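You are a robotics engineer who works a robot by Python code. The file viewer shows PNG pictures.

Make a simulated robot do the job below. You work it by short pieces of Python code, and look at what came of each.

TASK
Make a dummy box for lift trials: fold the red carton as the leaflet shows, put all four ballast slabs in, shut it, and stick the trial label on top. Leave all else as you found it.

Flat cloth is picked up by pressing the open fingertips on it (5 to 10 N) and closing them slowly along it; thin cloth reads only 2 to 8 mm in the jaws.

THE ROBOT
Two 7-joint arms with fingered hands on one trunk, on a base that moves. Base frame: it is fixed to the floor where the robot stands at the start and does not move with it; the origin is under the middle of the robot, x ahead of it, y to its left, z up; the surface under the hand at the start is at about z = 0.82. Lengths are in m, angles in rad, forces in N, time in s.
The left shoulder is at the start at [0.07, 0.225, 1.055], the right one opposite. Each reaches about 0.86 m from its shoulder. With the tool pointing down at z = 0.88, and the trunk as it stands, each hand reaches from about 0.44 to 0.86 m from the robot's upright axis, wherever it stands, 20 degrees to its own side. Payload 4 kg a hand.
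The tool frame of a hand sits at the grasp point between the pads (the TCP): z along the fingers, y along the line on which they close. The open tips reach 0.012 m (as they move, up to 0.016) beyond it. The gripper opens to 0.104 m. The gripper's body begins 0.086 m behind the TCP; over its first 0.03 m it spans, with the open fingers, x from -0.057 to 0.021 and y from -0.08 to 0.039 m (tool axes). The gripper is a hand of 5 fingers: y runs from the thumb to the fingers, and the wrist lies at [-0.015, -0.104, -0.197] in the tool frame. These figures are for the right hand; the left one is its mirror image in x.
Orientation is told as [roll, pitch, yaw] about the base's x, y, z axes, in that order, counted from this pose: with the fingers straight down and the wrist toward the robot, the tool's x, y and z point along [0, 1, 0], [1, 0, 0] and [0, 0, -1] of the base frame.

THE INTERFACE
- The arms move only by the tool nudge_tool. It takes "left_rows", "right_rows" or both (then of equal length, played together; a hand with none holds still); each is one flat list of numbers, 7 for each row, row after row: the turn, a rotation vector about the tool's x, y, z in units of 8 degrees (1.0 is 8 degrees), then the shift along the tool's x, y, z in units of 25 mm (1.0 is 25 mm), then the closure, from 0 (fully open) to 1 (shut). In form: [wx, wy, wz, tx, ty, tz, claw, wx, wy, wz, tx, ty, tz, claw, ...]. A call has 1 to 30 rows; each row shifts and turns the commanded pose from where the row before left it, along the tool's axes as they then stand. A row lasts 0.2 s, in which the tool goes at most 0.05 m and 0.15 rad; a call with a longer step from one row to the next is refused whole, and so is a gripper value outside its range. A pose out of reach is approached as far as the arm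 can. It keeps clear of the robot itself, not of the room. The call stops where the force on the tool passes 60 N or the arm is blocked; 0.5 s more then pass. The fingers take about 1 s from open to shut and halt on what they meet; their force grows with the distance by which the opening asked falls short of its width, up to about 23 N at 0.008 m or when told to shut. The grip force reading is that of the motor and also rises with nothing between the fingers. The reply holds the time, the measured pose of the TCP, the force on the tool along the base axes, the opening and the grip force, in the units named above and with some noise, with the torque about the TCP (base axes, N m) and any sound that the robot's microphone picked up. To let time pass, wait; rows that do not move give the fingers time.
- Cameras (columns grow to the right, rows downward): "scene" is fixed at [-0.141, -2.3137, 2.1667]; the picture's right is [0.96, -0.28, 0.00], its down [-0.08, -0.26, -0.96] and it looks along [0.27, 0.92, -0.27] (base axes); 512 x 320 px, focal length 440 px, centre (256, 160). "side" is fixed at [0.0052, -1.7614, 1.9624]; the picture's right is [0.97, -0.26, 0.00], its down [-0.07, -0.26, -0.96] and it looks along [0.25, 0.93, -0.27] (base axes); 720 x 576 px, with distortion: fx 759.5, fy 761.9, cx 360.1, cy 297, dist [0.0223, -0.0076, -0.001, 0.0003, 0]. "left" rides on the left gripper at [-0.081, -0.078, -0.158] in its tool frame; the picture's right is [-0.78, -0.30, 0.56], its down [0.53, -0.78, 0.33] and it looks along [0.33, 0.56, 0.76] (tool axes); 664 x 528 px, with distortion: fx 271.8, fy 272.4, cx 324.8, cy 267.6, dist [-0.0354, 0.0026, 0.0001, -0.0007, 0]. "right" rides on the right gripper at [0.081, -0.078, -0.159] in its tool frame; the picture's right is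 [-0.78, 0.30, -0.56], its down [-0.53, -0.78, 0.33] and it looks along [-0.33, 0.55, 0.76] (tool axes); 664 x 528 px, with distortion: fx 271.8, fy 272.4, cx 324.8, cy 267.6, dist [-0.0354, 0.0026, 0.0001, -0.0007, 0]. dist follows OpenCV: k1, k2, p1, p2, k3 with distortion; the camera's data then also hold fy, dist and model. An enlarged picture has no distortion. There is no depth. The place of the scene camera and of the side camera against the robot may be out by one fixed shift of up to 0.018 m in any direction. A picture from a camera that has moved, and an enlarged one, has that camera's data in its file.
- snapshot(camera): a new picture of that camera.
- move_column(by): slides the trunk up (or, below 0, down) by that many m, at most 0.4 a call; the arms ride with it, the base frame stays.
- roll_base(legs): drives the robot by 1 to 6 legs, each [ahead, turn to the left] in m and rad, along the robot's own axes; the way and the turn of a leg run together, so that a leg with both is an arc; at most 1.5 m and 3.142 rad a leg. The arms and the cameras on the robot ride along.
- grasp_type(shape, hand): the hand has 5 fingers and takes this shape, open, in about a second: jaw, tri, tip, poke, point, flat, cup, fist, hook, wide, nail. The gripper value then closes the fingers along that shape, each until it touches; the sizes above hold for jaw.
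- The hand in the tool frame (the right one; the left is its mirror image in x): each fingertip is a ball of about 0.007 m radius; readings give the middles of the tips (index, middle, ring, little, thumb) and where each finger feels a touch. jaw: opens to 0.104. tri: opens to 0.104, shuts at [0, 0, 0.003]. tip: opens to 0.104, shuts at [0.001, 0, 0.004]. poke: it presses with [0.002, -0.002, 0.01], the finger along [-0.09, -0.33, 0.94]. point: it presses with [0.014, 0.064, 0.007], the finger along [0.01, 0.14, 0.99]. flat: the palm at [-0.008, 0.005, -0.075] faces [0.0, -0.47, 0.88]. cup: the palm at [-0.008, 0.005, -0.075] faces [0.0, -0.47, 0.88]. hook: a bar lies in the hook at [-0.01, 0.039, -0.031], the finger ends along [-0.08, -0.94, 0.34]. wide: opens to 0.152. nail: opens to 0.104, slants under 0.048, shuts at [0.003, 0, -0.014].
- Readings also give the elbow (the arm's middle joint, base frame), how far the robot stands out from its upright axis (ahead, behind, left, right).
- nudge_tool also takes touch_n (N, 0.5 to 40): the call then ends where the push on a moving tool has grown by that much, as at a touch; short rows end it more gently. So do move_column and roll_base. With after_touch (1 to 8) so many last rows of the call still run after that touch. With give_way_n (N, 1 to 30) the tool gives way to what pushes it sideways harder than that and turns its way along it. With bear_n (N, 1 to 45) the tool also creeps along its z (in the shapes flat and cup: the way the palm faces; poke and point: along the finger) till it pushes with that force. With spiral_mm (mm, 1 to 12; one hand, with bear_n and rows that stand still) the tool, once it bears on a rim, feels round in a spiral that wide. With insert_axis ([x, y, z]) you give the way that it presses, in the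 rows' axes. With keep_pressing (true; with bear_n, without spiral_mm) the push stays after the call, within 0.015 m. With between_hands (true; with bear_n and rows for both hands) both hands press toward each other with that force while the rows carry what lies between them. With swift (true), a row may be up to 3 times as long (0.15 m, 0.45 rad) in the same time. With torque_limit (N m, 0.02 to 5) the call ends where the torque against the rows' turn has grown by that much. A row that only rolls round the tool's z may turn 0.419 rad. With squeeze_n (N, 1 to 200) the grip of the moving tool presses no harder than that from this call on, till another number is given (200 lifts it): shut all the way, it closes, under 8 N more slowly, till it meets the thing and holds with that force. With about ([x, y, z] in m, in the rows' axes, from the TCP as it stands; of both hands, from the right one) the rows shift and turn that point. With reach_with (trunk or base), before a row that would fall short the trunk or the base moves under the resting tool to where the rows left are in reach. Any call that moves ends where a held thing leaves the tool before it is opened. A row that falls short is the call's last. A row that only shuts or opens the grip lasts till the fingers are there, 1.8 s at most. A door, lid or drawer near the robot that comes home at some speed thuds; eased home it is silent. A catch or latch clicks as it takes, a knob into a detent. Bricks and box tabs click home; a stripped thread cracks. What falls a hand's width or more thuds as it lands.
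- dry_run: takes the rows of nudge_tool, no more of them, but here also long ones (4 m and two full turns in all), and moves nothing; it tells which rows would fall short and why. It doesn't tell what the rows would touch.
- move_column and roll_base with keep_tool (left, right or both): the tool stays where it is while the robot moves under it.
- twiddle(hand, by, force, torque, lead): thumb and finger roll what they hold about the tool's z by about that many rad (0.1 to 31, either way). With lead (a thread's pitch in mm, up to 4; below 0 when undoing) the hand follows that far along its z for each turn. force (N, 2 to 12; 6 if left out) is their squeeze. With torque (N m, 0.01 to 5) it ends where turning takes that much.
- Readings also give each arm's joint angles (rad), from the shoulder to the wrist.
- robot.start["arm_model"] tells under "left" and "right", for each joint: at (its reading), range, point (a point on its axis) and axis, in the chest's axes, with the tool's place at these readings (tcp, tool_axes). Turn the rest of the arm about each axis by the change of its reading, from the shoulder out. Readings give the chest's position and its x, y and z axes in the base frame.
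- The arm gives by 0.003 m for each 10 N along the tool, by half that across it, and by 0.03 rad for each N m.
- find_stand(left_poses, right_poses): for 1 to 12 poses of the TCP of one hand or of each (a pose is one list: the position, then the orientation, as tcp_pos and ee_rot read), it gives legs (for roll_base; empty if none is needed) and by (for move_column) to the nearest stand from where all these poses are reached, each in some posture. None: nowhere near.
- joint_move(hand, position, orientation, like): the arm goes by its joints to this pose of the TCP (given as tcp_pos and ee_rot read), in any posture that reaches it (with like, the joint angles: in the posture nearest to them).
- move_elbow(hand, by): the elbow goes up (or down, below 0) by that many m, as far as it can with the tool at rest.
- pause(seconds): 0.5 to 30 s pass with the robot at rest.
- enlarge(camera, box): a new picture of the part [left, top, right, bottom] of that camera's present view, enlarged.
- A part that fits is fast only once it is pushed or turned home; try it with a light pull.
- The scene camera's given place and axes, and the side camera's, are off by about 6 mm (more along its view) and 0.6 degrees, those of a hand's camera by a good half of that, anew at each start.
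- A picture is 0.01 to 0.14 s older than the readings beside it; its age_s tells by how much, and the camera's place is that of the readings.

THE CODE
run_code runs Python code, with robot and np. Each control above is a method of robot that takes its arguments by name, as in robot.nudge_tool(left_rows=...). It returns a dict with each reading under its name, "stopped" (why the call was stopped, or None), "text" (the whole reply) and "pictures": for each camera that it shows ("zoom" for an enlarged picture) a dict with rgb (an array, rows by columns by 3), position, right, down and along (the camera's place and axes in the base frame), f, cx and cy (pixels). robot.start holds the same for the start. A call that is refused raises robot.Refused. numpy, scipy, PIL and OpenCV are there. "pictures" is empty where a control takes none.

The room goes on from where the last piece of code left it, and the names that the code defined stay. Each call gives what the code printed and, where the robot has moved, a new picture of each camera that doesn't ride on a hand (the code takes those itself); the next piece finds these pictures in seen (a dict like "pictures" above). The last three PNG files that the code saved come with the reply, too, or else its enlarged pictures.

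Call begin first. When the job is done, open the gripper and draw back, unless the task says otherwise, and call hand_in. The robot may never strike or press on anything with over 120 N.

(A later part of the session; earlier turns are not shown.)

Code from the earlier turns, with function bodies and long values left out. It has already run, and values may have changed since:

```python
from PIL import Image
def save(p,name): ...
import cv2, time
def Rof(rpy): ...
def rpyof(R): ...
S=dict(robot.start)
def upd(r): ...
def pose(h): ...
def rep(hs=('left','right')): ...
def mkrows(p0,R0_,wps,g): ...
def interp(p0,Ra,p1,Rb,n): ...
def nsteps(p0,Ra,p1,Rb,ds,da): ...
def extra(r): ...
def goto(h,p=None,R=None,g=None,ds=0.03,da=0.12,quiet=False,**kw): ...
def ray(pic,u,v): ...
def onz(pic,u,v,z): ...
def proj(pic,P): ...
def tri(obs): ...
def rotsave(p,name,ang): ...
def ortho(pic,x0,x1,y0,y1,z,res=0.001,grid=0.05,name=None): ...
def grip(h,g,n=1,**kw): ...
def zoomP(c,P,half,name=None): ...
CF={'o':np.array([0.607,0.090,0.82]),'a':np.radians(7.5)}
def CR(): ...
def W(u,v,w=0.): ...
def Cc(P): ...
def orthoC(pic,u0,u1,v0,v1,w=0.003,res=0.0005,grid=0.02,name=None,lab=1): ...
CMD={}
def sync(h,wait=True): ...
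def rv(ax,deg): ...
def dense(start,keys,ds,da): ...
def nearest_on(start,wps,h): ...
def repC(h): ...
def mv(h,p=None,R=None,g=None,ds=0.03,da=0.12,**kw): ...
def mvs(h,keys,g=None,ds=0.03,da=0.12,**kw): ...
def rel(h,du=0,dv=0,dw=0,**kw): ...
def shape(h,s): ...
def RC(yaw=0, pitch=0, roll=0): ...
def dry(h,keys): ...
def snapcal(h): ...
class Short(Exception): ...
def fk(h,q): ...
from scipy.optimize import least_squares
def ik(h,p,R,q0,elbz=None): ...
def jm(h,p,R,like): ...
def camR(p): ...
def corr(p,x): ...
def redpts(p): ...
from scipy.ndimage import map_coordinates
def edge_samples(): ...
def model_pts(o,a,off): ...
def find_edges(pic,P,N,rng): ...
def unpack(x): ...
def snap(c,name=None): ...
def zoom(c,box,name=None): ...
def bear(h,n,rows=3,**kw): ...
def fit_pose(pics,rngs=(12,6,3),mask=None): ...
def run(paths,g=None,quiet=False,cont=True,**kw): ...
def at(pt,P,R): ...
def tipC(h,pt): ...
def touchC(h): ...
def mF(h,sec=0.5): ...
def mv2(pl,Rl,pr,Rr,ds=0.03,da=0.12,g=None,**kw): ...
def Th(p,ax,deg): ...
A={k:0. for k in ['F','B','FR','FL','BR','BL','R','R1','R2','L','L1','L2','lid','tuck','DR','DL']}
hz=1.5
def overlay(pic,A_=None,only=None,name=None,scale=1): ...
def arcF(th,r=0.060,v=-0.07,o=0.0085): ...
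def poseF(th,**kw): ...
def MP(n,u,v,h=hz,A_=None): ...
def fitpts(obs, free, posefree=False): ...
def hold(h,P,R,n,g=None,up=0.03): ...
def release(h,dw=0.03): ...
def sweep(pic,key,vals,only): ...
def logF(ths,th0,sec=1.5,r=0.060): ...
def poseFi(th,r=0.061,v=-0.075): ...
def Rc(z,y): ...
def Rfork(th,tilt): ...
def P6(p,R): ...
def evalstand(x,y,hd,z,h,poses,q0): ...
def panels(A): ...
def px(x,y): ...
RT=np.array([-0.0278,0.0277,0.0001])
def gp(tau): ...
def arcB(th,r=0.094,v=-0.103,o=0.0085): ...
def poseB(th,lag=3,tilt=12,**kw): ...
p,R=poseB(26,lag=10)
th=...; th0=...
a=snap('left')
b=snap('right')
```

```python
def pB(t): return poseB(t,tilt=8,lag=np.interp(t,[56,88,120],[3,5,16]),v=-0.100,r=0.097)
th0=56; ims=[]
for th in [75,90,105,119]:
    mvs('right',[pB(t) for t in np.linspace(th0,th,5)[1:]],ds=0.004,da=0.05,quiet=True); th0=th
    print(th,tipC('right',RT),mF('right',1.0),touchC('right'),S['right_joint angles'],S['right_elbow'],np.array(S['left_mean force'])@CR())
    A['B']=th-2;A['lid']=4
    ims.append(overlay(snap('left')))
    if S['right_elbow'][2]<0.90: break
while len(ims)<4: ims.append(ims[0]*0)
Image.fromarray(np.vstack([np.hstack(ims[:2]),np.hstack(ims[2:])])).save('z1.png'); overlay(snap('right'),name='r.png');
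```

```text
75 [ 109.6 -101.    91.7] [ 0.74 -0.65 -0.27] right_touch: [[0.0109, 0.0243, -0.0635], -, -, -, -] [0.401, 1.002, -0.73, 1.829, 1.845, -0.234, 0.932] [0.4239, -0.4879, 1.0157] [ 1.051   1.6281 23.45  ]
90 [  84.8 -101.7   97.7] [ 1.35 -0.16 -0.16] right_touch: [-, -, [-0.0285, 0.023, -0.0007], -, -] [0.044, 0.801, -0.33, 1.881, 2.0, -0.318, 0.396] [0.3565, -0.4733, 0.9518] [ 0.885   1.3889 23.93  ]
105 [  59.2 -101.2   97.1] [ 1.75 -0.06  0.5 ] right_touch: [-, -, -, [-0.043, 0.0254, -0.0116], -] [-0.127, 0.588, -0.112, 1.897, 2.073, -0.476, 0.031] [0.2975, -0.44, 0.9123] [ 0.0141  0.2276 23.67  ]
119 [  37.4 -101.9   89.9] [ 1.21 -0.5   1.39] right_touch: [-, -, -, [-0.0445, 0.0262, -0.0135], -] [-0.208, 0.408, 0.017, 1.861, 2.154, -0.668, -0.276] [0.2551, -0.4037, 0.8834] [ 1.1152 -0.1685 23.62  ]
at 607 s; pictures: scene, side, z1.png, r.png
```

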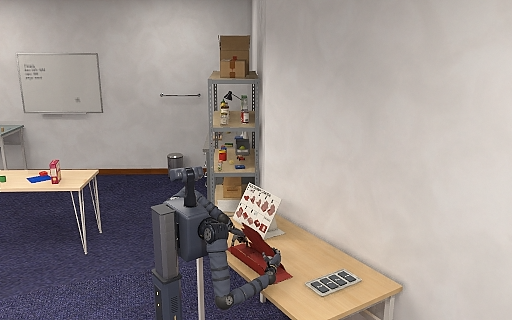

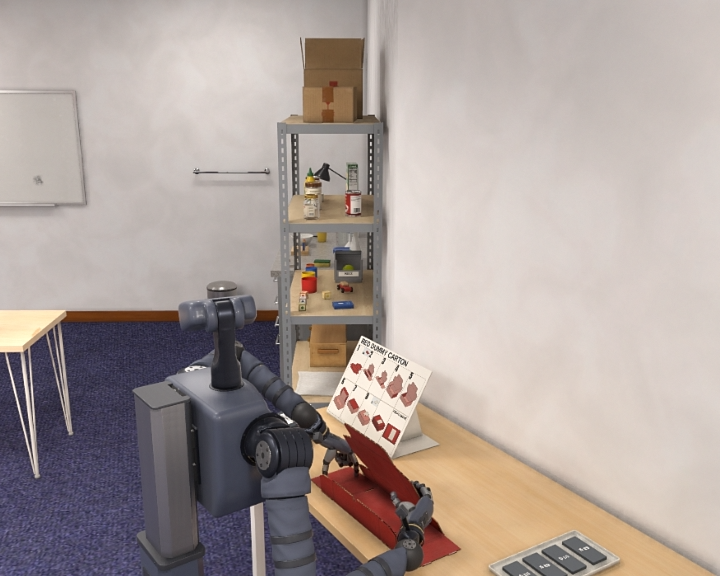

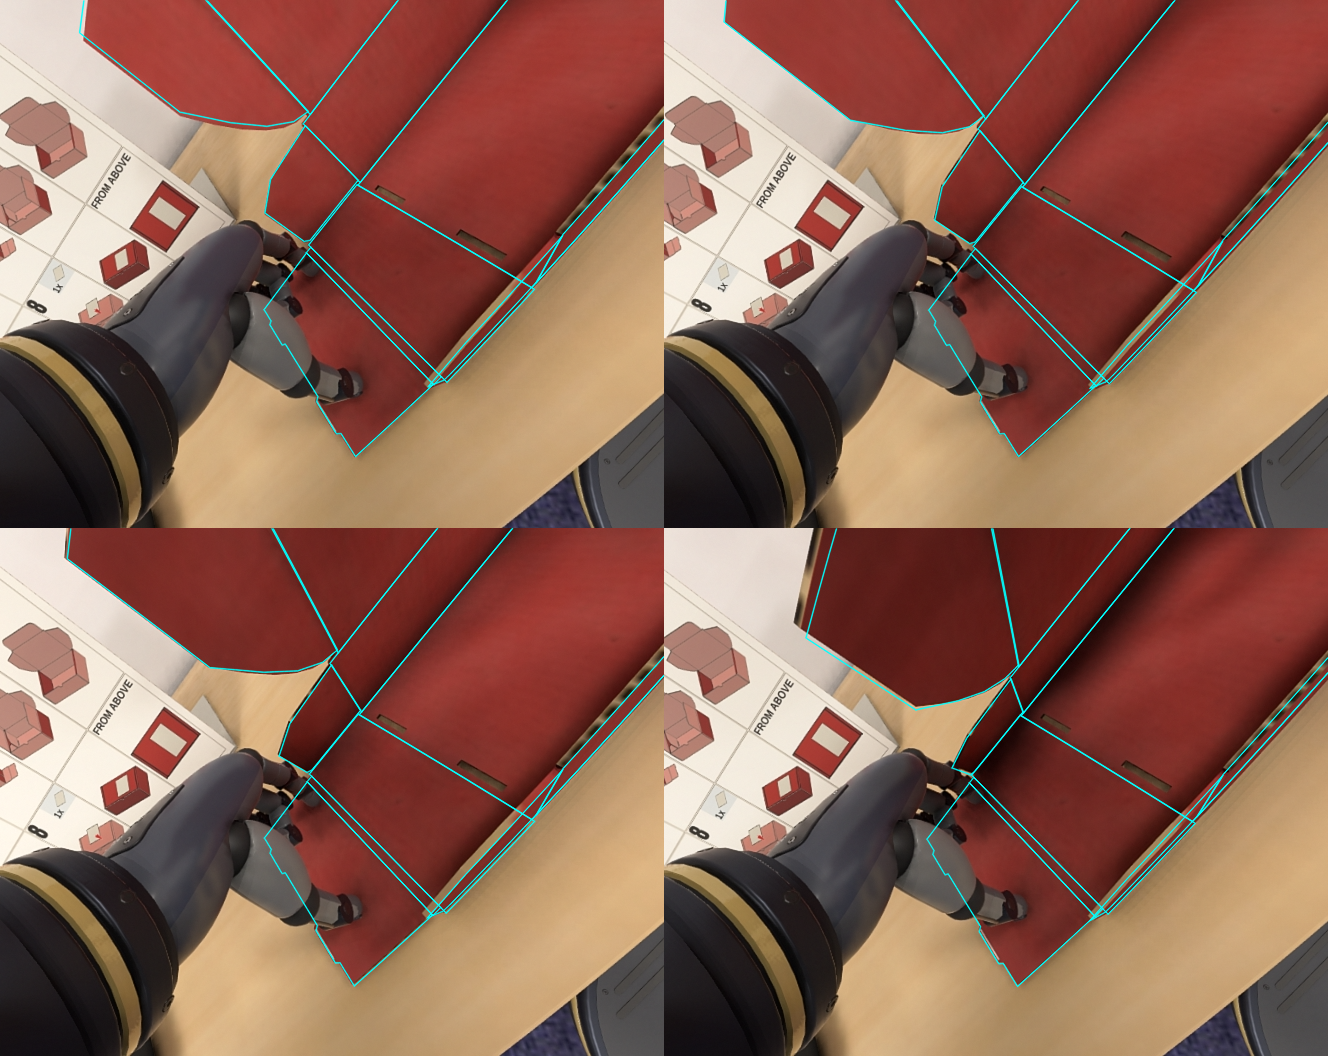

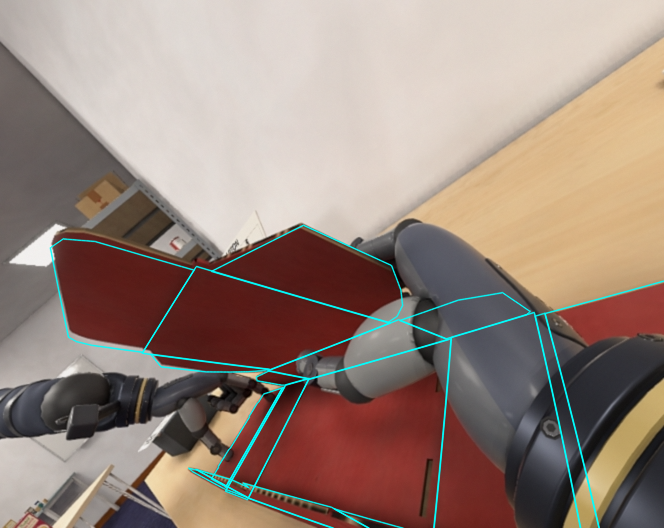

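```python
print(mF('right',3))
mvs('right',[pB(t) for t in np.linspace(119,76,8)[1:]],ds=0.005,da=0.05,quiet=True)
print(mF('right',2),touchC('right'))
a=snap('left');b=snap('right'); A['lid']=0
Image.fromarray(np.hstack([sweep(a,'B',[80,90,100],['BL','DL']),sweep(b,'B',[80,90,100],['lid','tuck','DR'])])).save('z1.png')
```

```text
[ 1.09 -0.19  1.56]
[-0.03  0.    0.05] -
at 616 s; pictures: scene, side, z1.png
```

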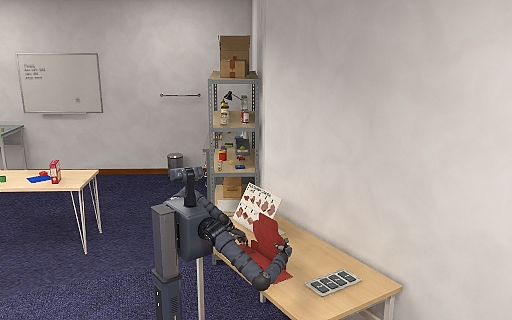

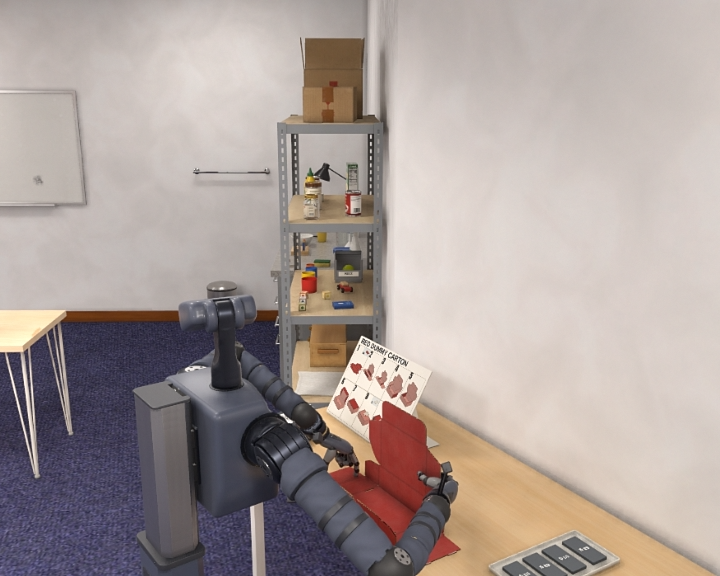

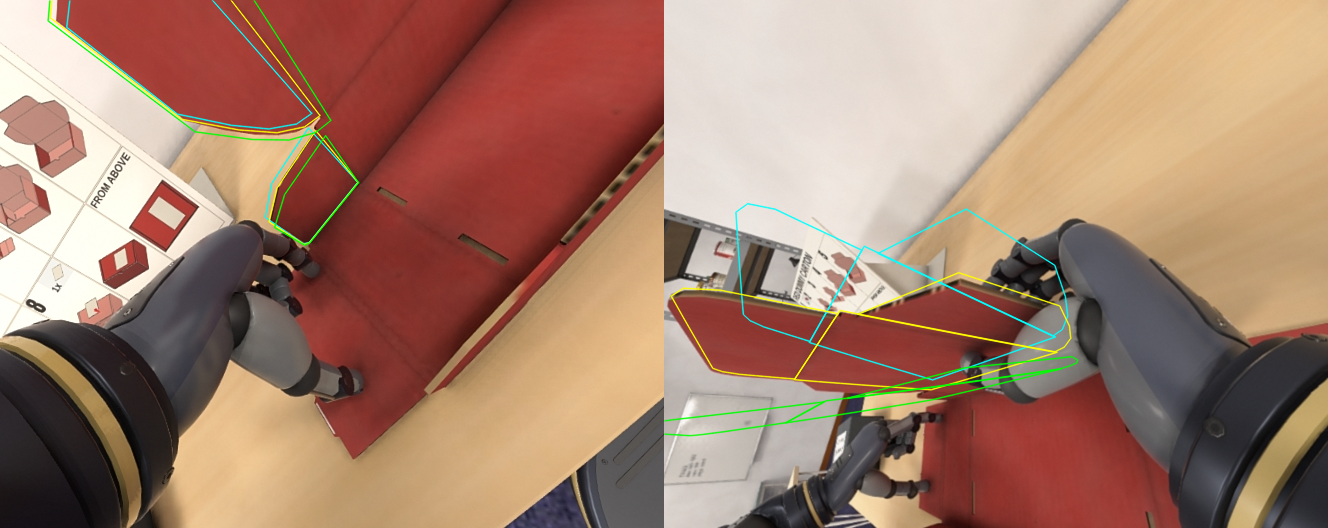

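```python
A['B']=90
mv('right',*pB(82),quiet=True)
rel('right',dv=-0.11,ds=0.01,quiet=True)
mv('right',W(-0.02,-0.26,0.16),RC(30,10),da=0.1); print(S['right_joint angles'],S['right_elbow'])
release('left',0.10)
mv('left',W(-0.02,0.16,0.13),RC(-70),quiet=True)
mv('left',W(-0.008,0.05,0.10),RC(-85),quiet=True)
hold('left',W(-0.008,0.05,0.012),RC(-85),16)
shape('right','poke'); grip('right',0)
print(S['right_fingertips'])
a=snap('left');b=snap('right')
fit_pose([a,b,snap('side')],rngs=(8,4),mask=lambda e:abs(e[:,2])<78)
Image.fromarray(np.hstack([overlay(a),overlay(b)])).save('z1.png')
```

```text
right C [ -19.6 -261.2  159.4] err [ 0.4 -1.2 -0.6] aerr 0.7 F [ 0.3 -0.1  0.3] w 0.041 gf 0.1
    left_still pressing with: 24 | left_touch: [[-0.0015, 0.0505, 0.0111], -, -, -, [-0.0034, -0.0533, 0.0108]]
[-0.478, 1.34, 0.487, 2.274, 1.311, -0.892, 0.124] [0.3481, -0.5714, 1.1181]
left C [-8.5 52.2 13.7] err [-0.5  2.2  4.8] aerr 0.2 F [-1.4  0.4 15.1] w 0.078 gf 0.1
    left_mean force: [-0.53, -0.07, 13.98] | left_still pressing with: 16 | left_touch: [[-0.0021, 0.0508, 0.0106], -, -, -, [-0.0034, -0.0522, 0.0114]] | right_mean force: [0.15, -0.08, -0.01] | left joints allow a turn about the tool's z of: [2.793, 0.0]
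[[0.0024, -0.0012, 0.0023], [-0.0095, -0.0042, -0.0464], [-0.0246, -0.0071, -0.0548], [-0.037, -0.009, -0.0625], [0.0056, -0.0036, -0.0413]]
fit [31, 40, 35] 0.76 shift [-3.1  1.4  0. ] rot -0.26
at 638 s; pictures: scene, side, z1.png
```

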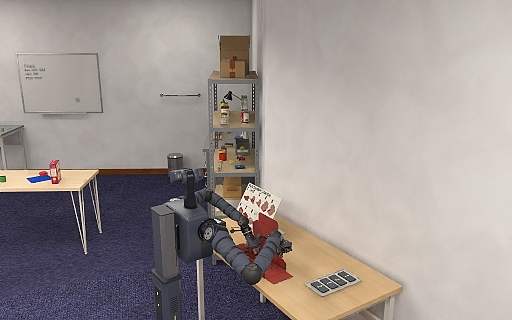

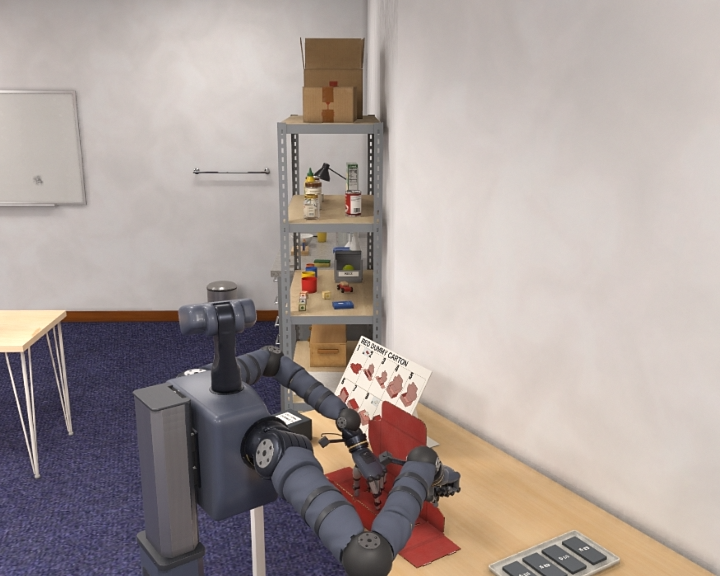

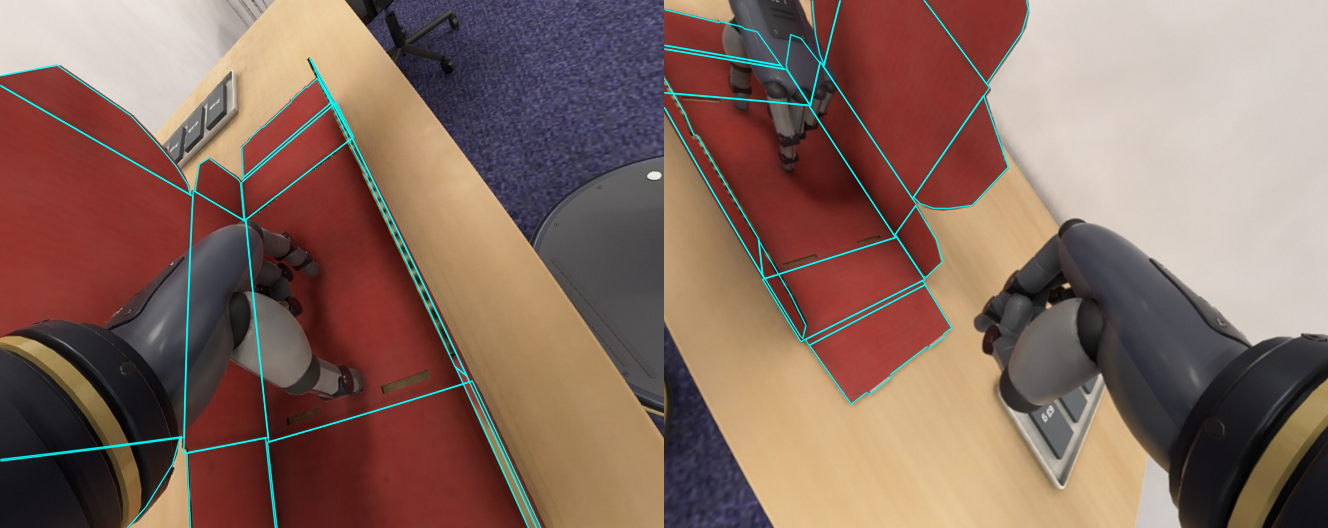

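```python
PB=np.array([0.0024,-0.0012,0.0023])
R=RC(60,15)
def pF(t): return at(PB,arcF(t,r=0.058,v=-0.085),R),R
p,_=pF(70)
keys=[(p+[0,0,0.06],R),(p,R)]+[pF(t) for t in (90,116)]
dry('right',keys)
mvs('right',keys[:2],ds=0.015,quiet=True)
mvs('right',[pF(t) for t in np.linspace(70,116,10)[1:]],ds=0.004,quiet=True)
print(mF('right',4),touchC('right'),tipC('right',PB)); a=snap('left')
mvs('right',[pF(t) for t in np.linspace(116,76,8)[1:]],ds=0.005,quiet=True); upd(robot.pause(seconds=1))
b=snap('left')
Image.fromarray(np.hstack([sweep(a,'F',[110,116,122],['F']),sweep(b,'F',[85,90,95],['F'])])).save('z1.png')
```

```text
every row is in reach
right fingertips at the last pose, as now bent (base frame): [[0.523, -0.072, 0.876], [0.532, -0.089, 0.923], [0.546, -0.097, 0.93], [0.557, -0.103, 0.936], [0.517, -0.085, 0.917]]
[-2.09 -0.07  1.35] right_touch: [[-0.0028, 0.0022, 0.0089], -, -, -, -] [-60.  -88.1  55.5]
at 656 s; pictures: scene, side, z1.png
```

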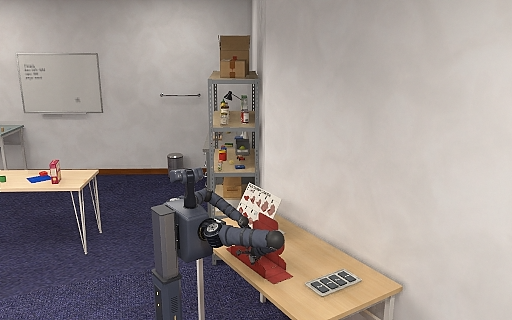

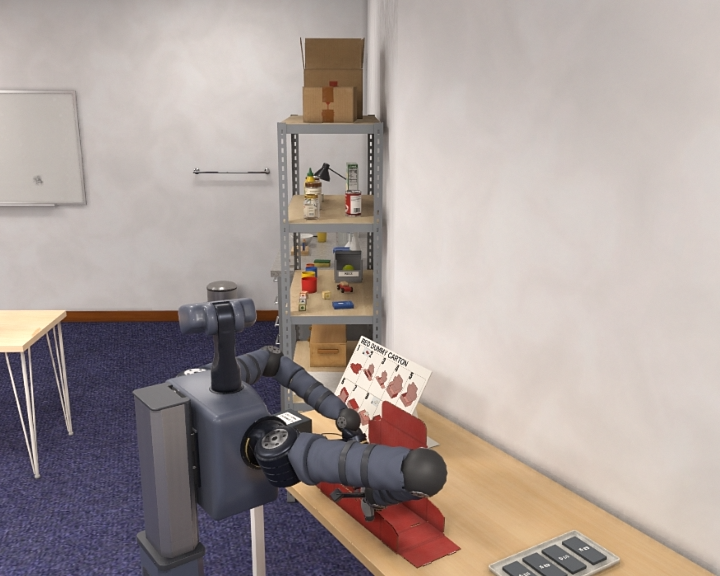

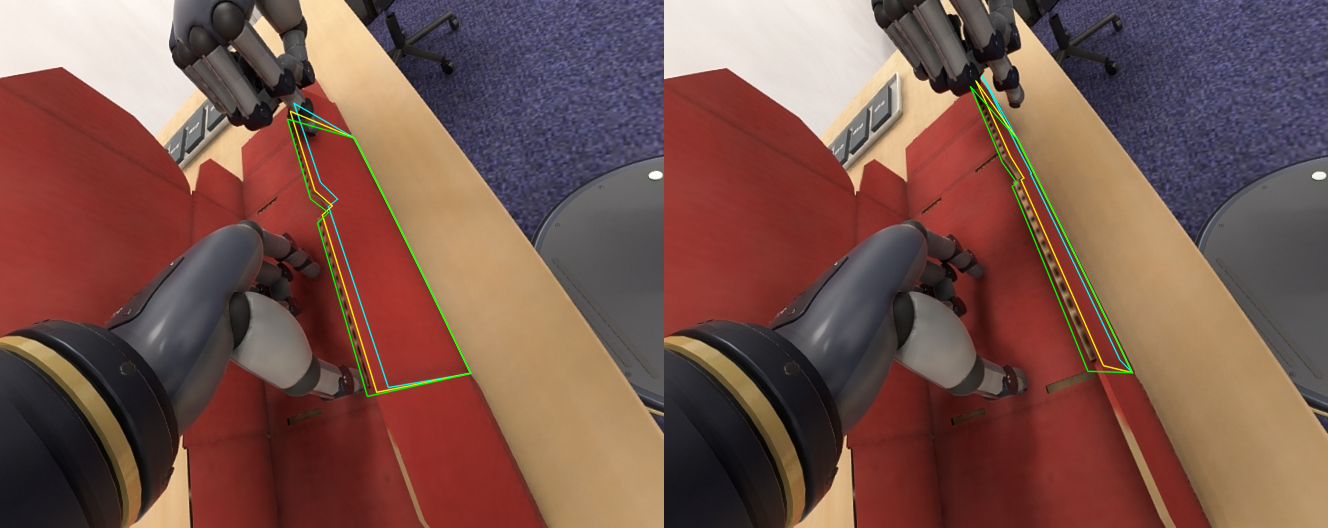

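```python
A['F']=92
def earP(n,be,r=0.058,w=0.043,o=0.0085):
    su=-1 if n[0]=='F' else 1; sv=-1 if n[1]=='R' else 1
    t=np.radians(be)
    u=su*(0.0765-r*np.sin(t)+o*np.cos(t)); v=sv*(0.1127+r*np.cos(t)+o*np.sin(t))
    return W(u,v,w)
R=RC(60,15)
def pE(be): return at(PB,earP('FR',be),R),R
p,_=pE(-14)
keys=[(CMD['right'][0]+[0,0,0.03],R),(p+[0,0,0.045],R),(p,R)]
dry('right',keys+[pE(t) for t in (30,60,90,117)])
mvs('right',keys,ds=0.015,quiet=True)
b0=-14; ims=[]
for be in [30,70,95,116]:
    mvs('right',[pE(t) for t in np.linspace(b0,be,6)[1:]],ds=0.004,quiet=True); b0=be
    print(be,tipC('right',PB),mF('right',1),touchC('right')); A['FR']=be
    if be in(70,116): ims.append(overlay(snap('left'),only=['FR','F']))
print(mF('right',3))
mvs('right',[pE(t) for t in np.linspace(116,65,6)[1:]],ds=0.005,quiet=True); upd(robot.pause(seconds=1))
ims.append(sweep(snap('left'),'FR',[80,90,100],['FR']))
Image.fromarray(np.hstack([i[:330,100:500] for i in ims])).resize((1800,495),Image.BICUBIC).save('z1.png')
```

```text
every row is in reach
right fingertips at the last pose, as now bent (base frame): [[0.564, -0.067, 0.861], [0.571, -0.086, 0.908], [0.586, -0.094, 0.915], [0.597, -0.1, 0.922], [0.557, -0.082, 0.902]]
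30 [ -56.1 -169.6   41.2] [-3.55 -3.65  1.12] right_touch: [[-0.0017, 0.0135, -0.0123], -, -, -, -]
70 [ -27.  -145.3   41.1] [ -7.76 -11.28   4.74] right_touch: [[0.0005, 0.0064, -0.0117], -, -, -, -]
95 [ -19.6 -122.9   43.5] [-5.04 -8.43  2.8 ] right_touch: [[0.0018, 0.0077, -0.0121], -, -, -, -]
116 [ -21.9 -102.    44.4] [ -7.18 -14.95   9.84] right_touch: [[-0.0001, 0.0055, -0.0123], [-0.0065, 0.011, -0.0256], -, -, -]
[ -7.04 -14.92   9.82]
at 682 s; pictures: scene, side, z1.png
```

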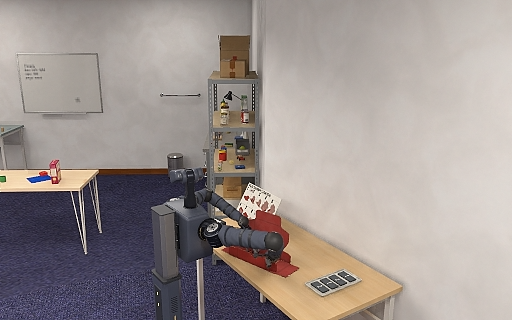

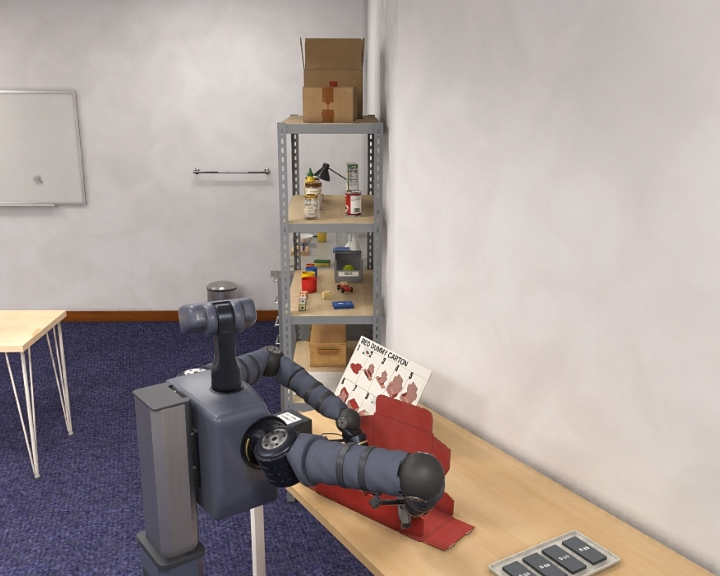

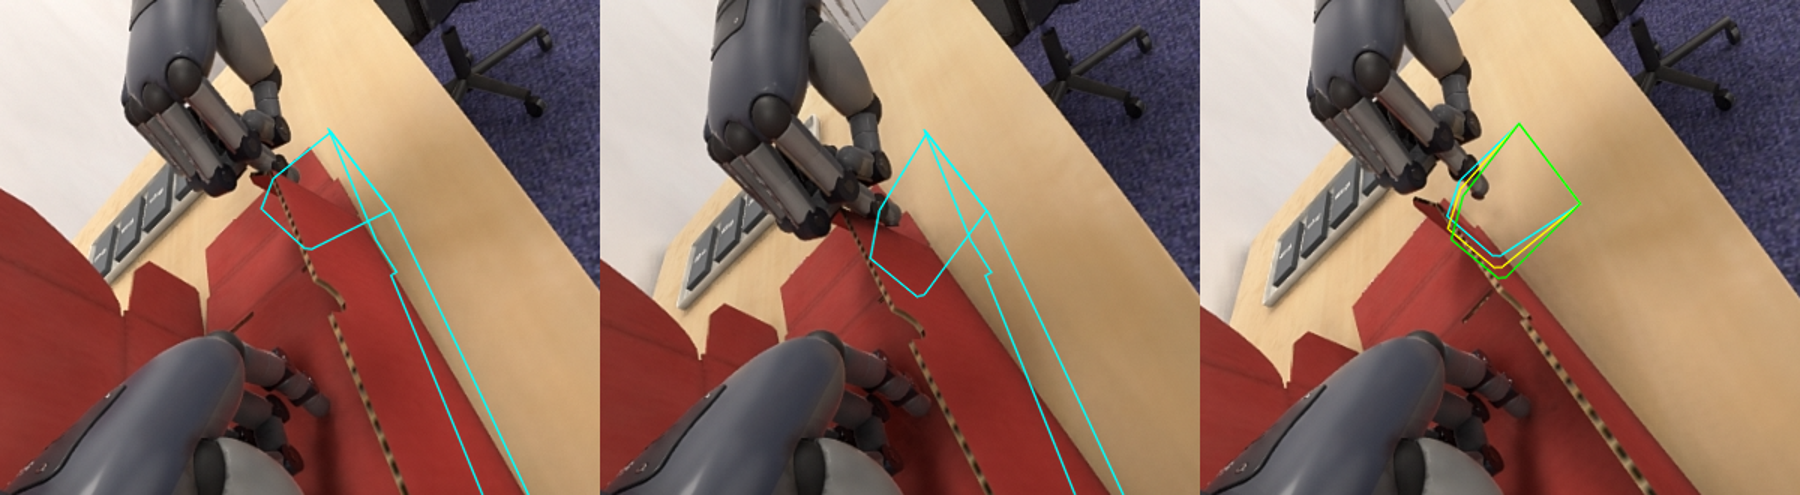

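```python
rel('right',dw=0.07,ds=0.015,quiet=True)
mv('right',W(-0.06,-0.24,0.15),RC(40,10),quiet=True); upd(robot.pause(seconds=1))
a=snap('left');b=snap('right'); A['FR']=10
CF['o']=W(0.02,0.02);CF['a']+=np.radians(13)
fit_pose([a,b,snap('side')],rngs=(30,20,12,8,4),mask=lambda e:abs(e[:,2])<78)
Image.fromarray(np.hstack([overlay(a),overlay(b)])).save('z1.png'); save(b,'r.png'); print(CF,np.degrees(CF['a']))
z=zoomP('side',W(0,-0.1,0.03),60,'z2.png')
```

```text
fit [23, 26, 28] 1.55 shift [22.1  0.5  0. ] rot -0.95
{'o': array([0.5829, 0.0669, 0.82  ]), 'a': np.float64(0.5339980696883831)} 30.59583566127717
at 686 s; pictures: scene, side, z1.png, r.png, z2.png
```

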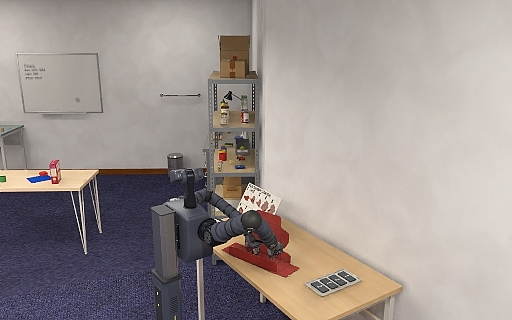

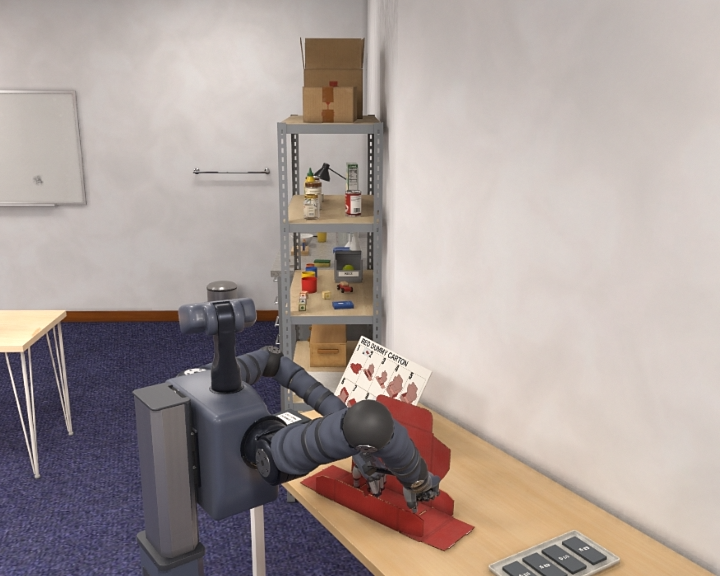

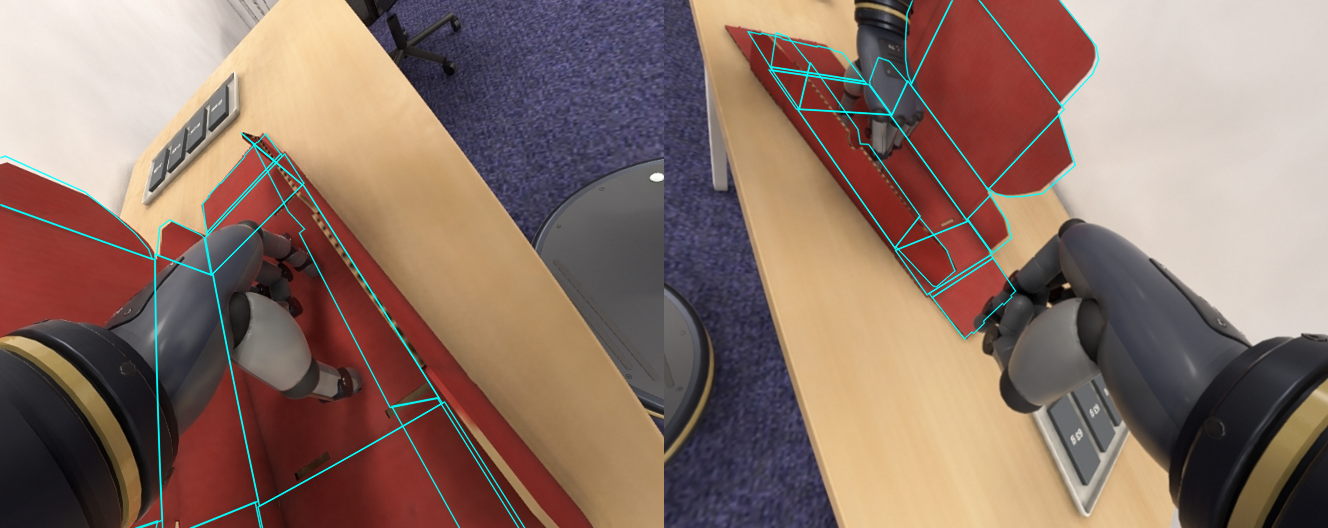

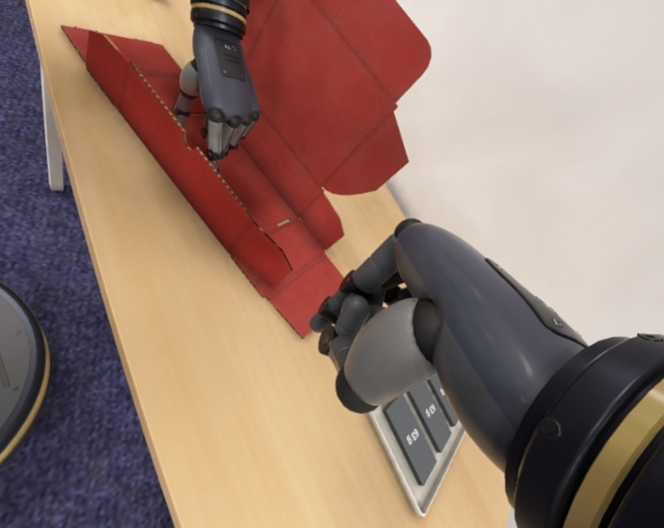

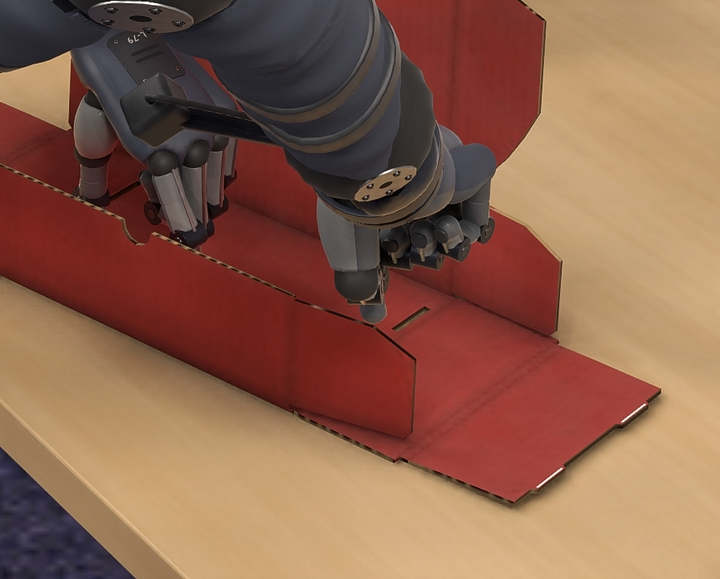

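```python
release('left',0.10)
mv('left',W(-0.005,0.05,0.11),RC(-88),quiet=True); upd(robot.pause(seconds=0.5))
a=snap('left');b=snap('right')
fit_pose([a,b,snap('side')],rngs=(8,4),mask=lambda e:abs(e[:,2])<78)
hold('left',W(-0.005,0.05,0.012),RC(-88),16)
a=snap('left');b=snap('right')
A['F']=89;A['FR']=16
print(S['right_joint angles'],S['right_elbow'])
Image.fromarray(np.hstack([sweep(a,'F',[85,90,95],['F','FR']),overlay(b)])).save('z1.png')
```

```text
fit [33, 50, 41] 1.54 shift [-12.5  -0.2   0. ] rot 3.46
left C [-5.8 48.6 13. ] err [-0.8 -1.4  4.8] aerr 0.2 F [ 0.1  1.9 14.7] w 0.0738 gf 0.0
    left_mean force: [-1.24, 0.98, 13.28] | left_still pressing with: 16 | left_touch: [[-0.0034, 0.0508, 0.0106], -, -, -, [-0.0032, -0.0541, 0.0103]] | right_mean force: [-0.12, -0.05, 0.15] | left joints allow a turn about the tool's z of: [0.0, 0.0]
[-0.002, 2.159, -0.475, 2.368, -0.482, 0.054, 2.159] [0.3619, -0.5215, 1.3511]
at 695 s; pictures: scene, side, z1.png
```

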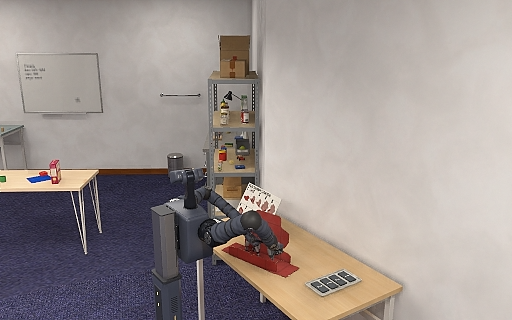

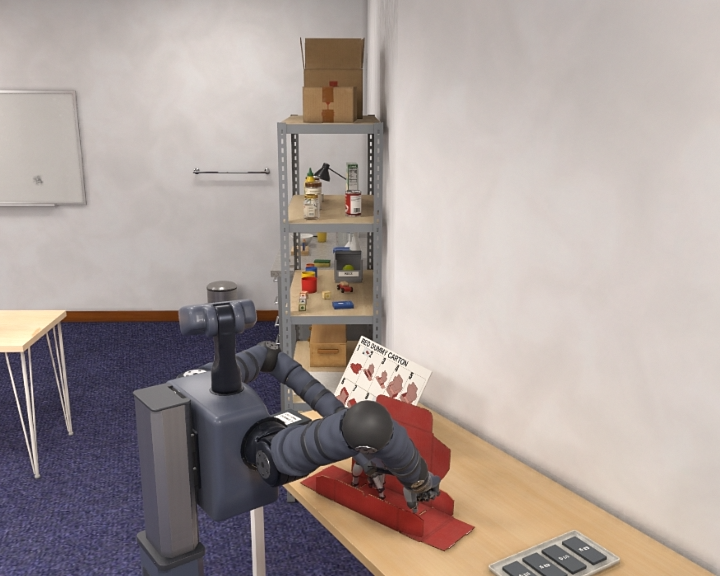

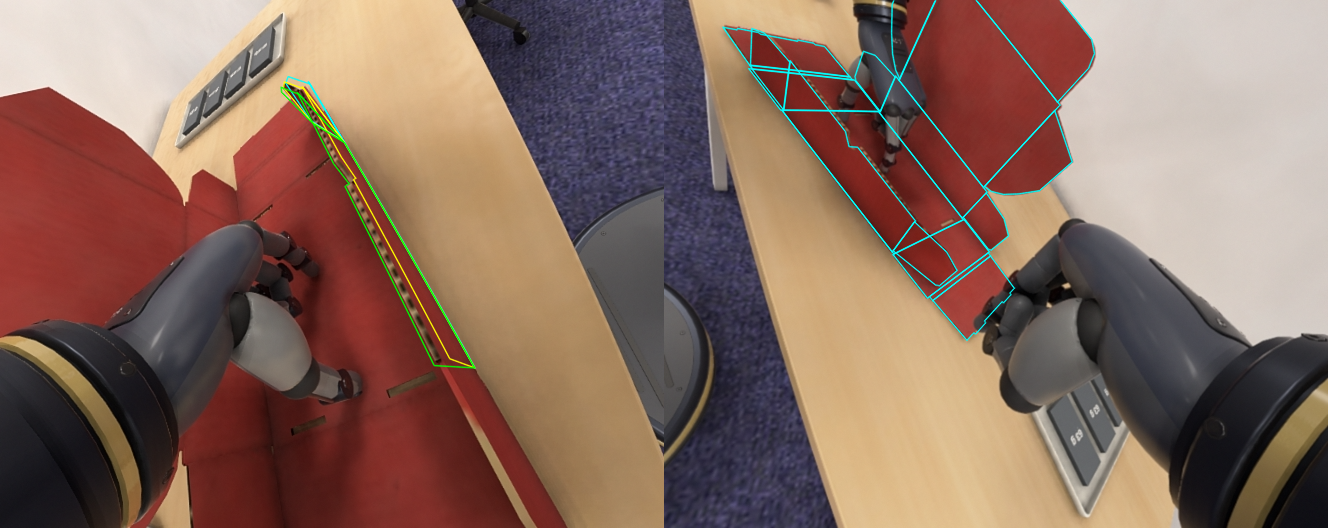

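```python
HINGE={'base':[0,1,2,3],'F':[0,1,6],'B':[0,1,3,2],'lid':[0,1,2,3],'tuck':[0],'FR':[5],'FL':[5],'BR':[5],'BL':[5],'R':[0,2],'L':[0,2],'R1':[0,2],'L1':[0,2],'R2':[0],'L2':[0],'DR':[6],'DL':[6]}
def flat_samples():
    Z={k:0. for k in A}; P=panels(Z); out=[]
    for n,(pts,T) in P.items():
        pts=pts[:,:2]*1000; c=pts.mean(0)
        for i in range(len(pts)):
            if i in HINGE[n]: continue
            a,b=pts[i],pts[(i+1)%len(pts)]; L=np.linalg.norm(b-a)
            if L<18 or (n=='F' and i in(3,4)) or (n[0]=='D' and i<4): continue
            t=(b-a)/L; nn=np.array([-t[1],t[0]]); nn*=np.sign(nn@((a+b)/2-c))
            for s in np.arange(3,L-2,5.): out.append((n,*(a+t*s),*nn))
    return out
FS=flat_samples(); FSn=np.array([f[0] for f in FS]); FSv=np.array([f[1:] for f in FS]); FLAT={n:p[:,:2]*1000 for n,(p,T) in panels({k:0. for k in A}).items()}
def world_T(T):
    M=np.eye(4);M[:3,:3]=CR()/1000;M[:3,3]=CF['o']; return M@T
def samp_world(P,side,idx):
    out=np.zeros((len(idx),3)); 
    for n in set(FSn[idx]):
        m=FSn[idx]==n; M=world_T(P[n][1]); q=np.c_[FSv[idx][m,:2],hz+1.5*side[m],np.ones(m.sum())]; out[m]=(q@M.T)[:,:3]
    return out
def observe(pic,rng,skip=()):
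    P=panels(A); cam=np.array(pic['position']); idx=np.array([i for i in range(len(FS)) if FSn[i] not in skip])
    Ms={n:world_T(P[n][1]) for n in P}; camf={n:(np.linalg.inv(Ms[n])@np.r_[cam,1])[:3] for n in P}
    side=np.array([np.sign(camf[FSn[i]][2]-hz) for i in idx]); X=samp_world(P,side,idx); vis=np.ones(len(idx),bool)
    for n in P:
        q=(np.c_[X,np.ones(len(X))]@np.linalg.inv(Ms[n]).T)[:,:3]; c=camf[n]
        t=(hz-c[2])/(q[:,2]-c[2]+1e-9); hit=c[:2]+(q[:,:2]-c[:2])*t[:,None]; poly=FLAT[n].astype(np.float32)
        for j in np.where((t>0)&(t<0.995)&(FSn[idx]!=n))[0]:
            if cv2.pointPolygonTest(poly,(float(hit[j,0]),float(hit[j,1])),True)>-3: vis[j]=False
    im=pic['rgb'].astype(np.float32); H,Wd=im.shape[:2]; res=[]; ss=np.arange(-rng-3,rng+3.01,0.5)
    for j in np.where(vis)[0]:
        i=idx[j]; M=Ms[FSn[i]]; N=M[:3,:3]@np.r_[FSv[i,2:4],0]; T=M[:3,:3]@np.array([-FSv[i,3],FSv[i,2],0])
        uv=proj(pic,X[j]); t=proj(pic,X[j]+T)-uv
        if np.linalg.norm(t)<1e-3: continue
        t/=np.linalg.norm(t); n=np.array([-t[1],t[0]]); dn=(proj(pic,X[j]+N)-uv)@n; n*=np.sign(dn)
        if abs(dn)*40<rng+3: continue
        q=uv+n*ss[:,None]
        if q.min()<2 or q[:,0].max()>Wd-3 or q[:,1].max()>H-3: continue
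        c=np.array([map_coordinates(im[...,k],[q[:,1],q[:,0]],order=1) for k in range(3)]).T
        a=c[:4].mean(0)
        if not(a[0]>1.8*a[1] and a[0]>45): continue
        if ((c[:,2]>0.85*c[:,0])&(c[:,0]<150)).any(): continue
        d=np.linalg.norm(c-a,axis=1); 
        if d.max()<35: continue
        k=np.argmax(d>22); 
        if k<4: continue
        ext=d[k:k+5].max(); k=np.argmax(d>ext/2)
        if k<1: continue
        s=ss[k-1]+0.5*(ext/2-d[k-1])/(d[k]-d[k-1]+1e-9)
        res.append((i,side[j],*(uv+n*s),*n))
    return np.array(res).reshape(-1,6)
def fit3(pics,free=(),posefree=True,rngs=(12,6,3),skip=(),prior=0.05):
    free=list(free); o0=CF['o'].copy();a0=CF['a']; R00=CR(); x=np.array([A[k] for k in free]+[0,0,0.]); x0=x.copy()
    def setx(x):
        for k,v in zip(free,x): A[k]=float(v)
        if posefree: CF['o']=o0+R00@np.array([x[-3],x[-2],0])/1000; CF['a']=a0+np.radians(x[-1])
    for rng in rngs:
        setx(x); OB=[observe(p,rng*(0.5 if p['cam']=='side' and p['f']<900 and rng>4 else 1),skip) for p in pics]
        def f(x):
            setx(x);P=panels(A); e=[(x-x0)*prior]
            for p,ob in zip(pics,OB):
                if len(ob): e.append(((proj(p,samp_world(P,ob[:,1],ob[:,0].astype(int)))-ob[:,2:4])*ob[:,4:6]).sum(1))
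            return np.concatenate(e)
        s=least_squares(f,x,loss='cauchy',f_scale=max(1,rng/4)); x=s.x
    setx(x); J=s.jac; sd=np.sqrt(np.diag(np.linalg.pinv(J.T@J)))
    print('fit3',[len(o) for o in OB],'med %.2f'%np.median(np.abs(s.fun)),{k:'%.1f(%.1f)'%(A[k],sd[i]) for i,k in enumerate(free)},'pose',x[-3:].round(1),'hd %.1f'%np.degrees(CF['a']),CF['o'][:2])
def look(free=(),name='z1.png',side=True,**kw):
    upd(robot.pause(seconds=0.5)); pics=[snap('left'),snap('right')]+([snap('side')] if side else [])
    fit3(pics,free,**kw)
    Image.fromarray(np.hstack([overlay(pics[0]),overlay(pics[1])])).save(name); return pics
A['F']=93
mv('right',W(-0.06,-0.27,0.20),RC(10,0),quiet=True)
q,e,el=ik('right',*CMD['right'],[1.3,0.9,-1.3,1.9,1.4,-1.3,0.6],elbz=1.14); print(q,e,el,S['right_joint angles'])
jm('right',*CMD['right'],q)
pics=look(['F','B','FR','lid','DR','BR'])
```

```text
[ 1.0677  1.3259 -0.8595  2.0504  1.389  -1.2005  0.2912] 2.463651242385537e-07 [ 0.442  -0.5308  1.1403] [-0.346, 2.562, -0.108, 2.046, -0.166, 0.175, 2.438]
right C [ -60.  -269.2  199.7] err [ 0.   0.8 -0.3] aerr 0.1 F [-0.1  0.4 -0.4] w 0.0 gf 0.0
[1.04, 1.319, -0.822, 2.049, 1.384, -1.211, 0.29] left_still pressing with: 16 | left_touch: [[-0.0029, 0.0506, 0.0104], -, -, -, [-0.004, -0.0538, 0.0114]]
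fit3 [169, 149, 118] med 0.46 {'F': '92.9(0.1)', 'B': '86.0(0.4)', 'FR': '13.6(0.4)', 'lid': '1.0(0.5)', 'DR': '1.9(0.6)', 'BR': '0.4(0.5)'} pose [-0.5 -1.2 -0.1] hd 34.0 [0.5724 0.059 ]
at 701 s; pictures: scene, side, z1.png
```

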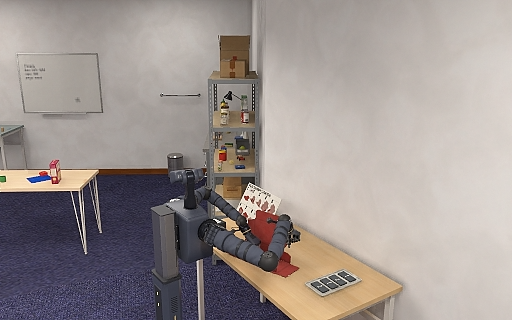

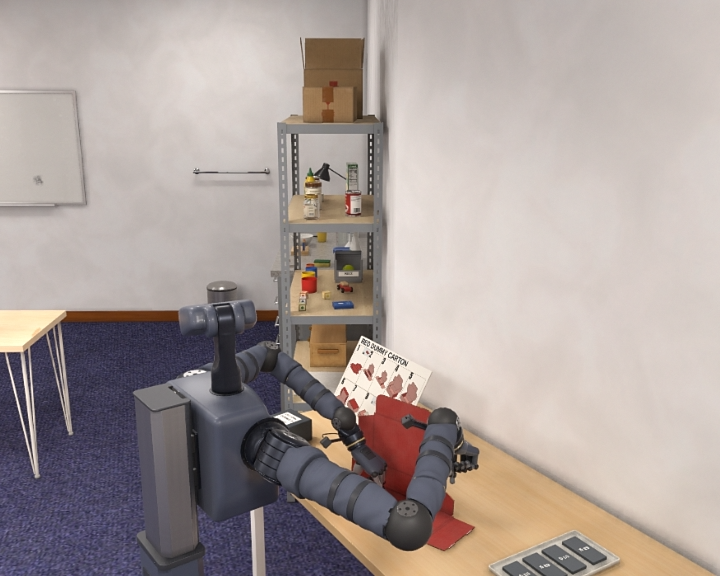

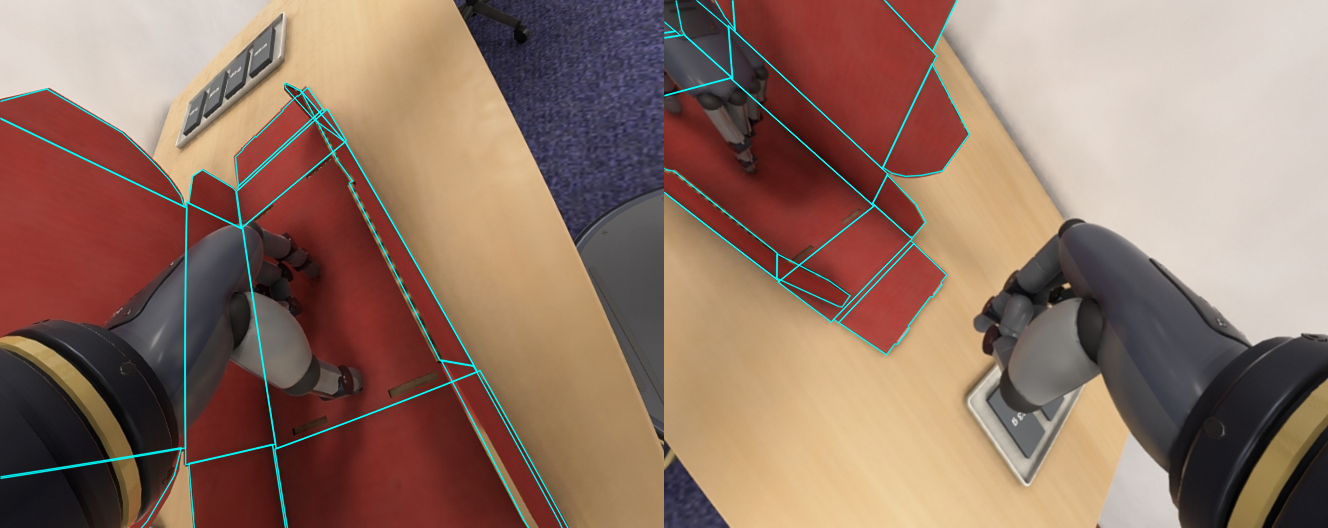

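```python
release('left',0.11)
mv('left',W(-0.07,0.04,0.13),RC(-10),quiet=True)
shape('left','jaw'); 
mv('left',W(-0.074,0.035,0.12),RC(0,-2),g=0.55,quiet=True); grip('left',0.55)
mv('left',W(-0.074,0.035,0.050),RC(0,-2),ds=0.008,touch_n=3)
grip('left',1.0,squeeze_n=16); repC('left')
def carry(h,do,dang,ds=0.006,dz=0.0):
    # move the carton (and its frame) by do (base xy) and turn it by dang about its centre
    o=CF['o'].copy(); p,R=CMD[h]; n=int(max(2,np.linalg.norm(do)/ds,abs(dang)/1.5)); wps=[]
    for i in range(1,n+1):
        Q=rv([0,0,1],dang*i/n); wps.append((o+np.r_[do,0]*i/n+Q@(p-o)+[0,0,dz],Q@R))
    r=run({h:wps},cont=False,touch_n=6); assert not r['stopped']
    CF['o']=o+np.r_[do,0]; CF['a']+=np.radians(dang)
carry('left',np.array([0.005,-0.005]),-14,dz=0.002)
pics=look(['F','B','FR'],rngs=(20,12,6,3))
```

```text
left C [-72.7  34.7  49.2] err [ 1.3 -0.3 -0.8] aerr 0.1 F [-0.2  0.3 -0.3] w 0.0463 gf 0.0
left C [-72.9  34.8  49.3] err [ 1.1 -0.2 -0.7] aerr 0.1 F [ 0.1  0.2 -0.8] w 0.0001 gf 16.3
left C [-58.7  44.6  50.2] err [ 3.3 -0.3 -1.8] aerr 0.4 F [0.5 0.6 0.7] w 0.0001 gf 15.9
    left_touch: [[-0.0029, -0.0013, 0.004], [0.0117, -0.0042, 0.0045], -, -, [0.0013, -0.0062, 0.0027]]
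fit3 [213, 160, 116] med 0.53 {'F': '92.4(0.2)', 'B': '85.1(0.1)', 'FR': '14.2(0.2)'} pose [ 7.1 17.3  9.5] hd 29.5 [0.5782 0.0728]
at 718 s; pictures: scene, side, z1.png
```

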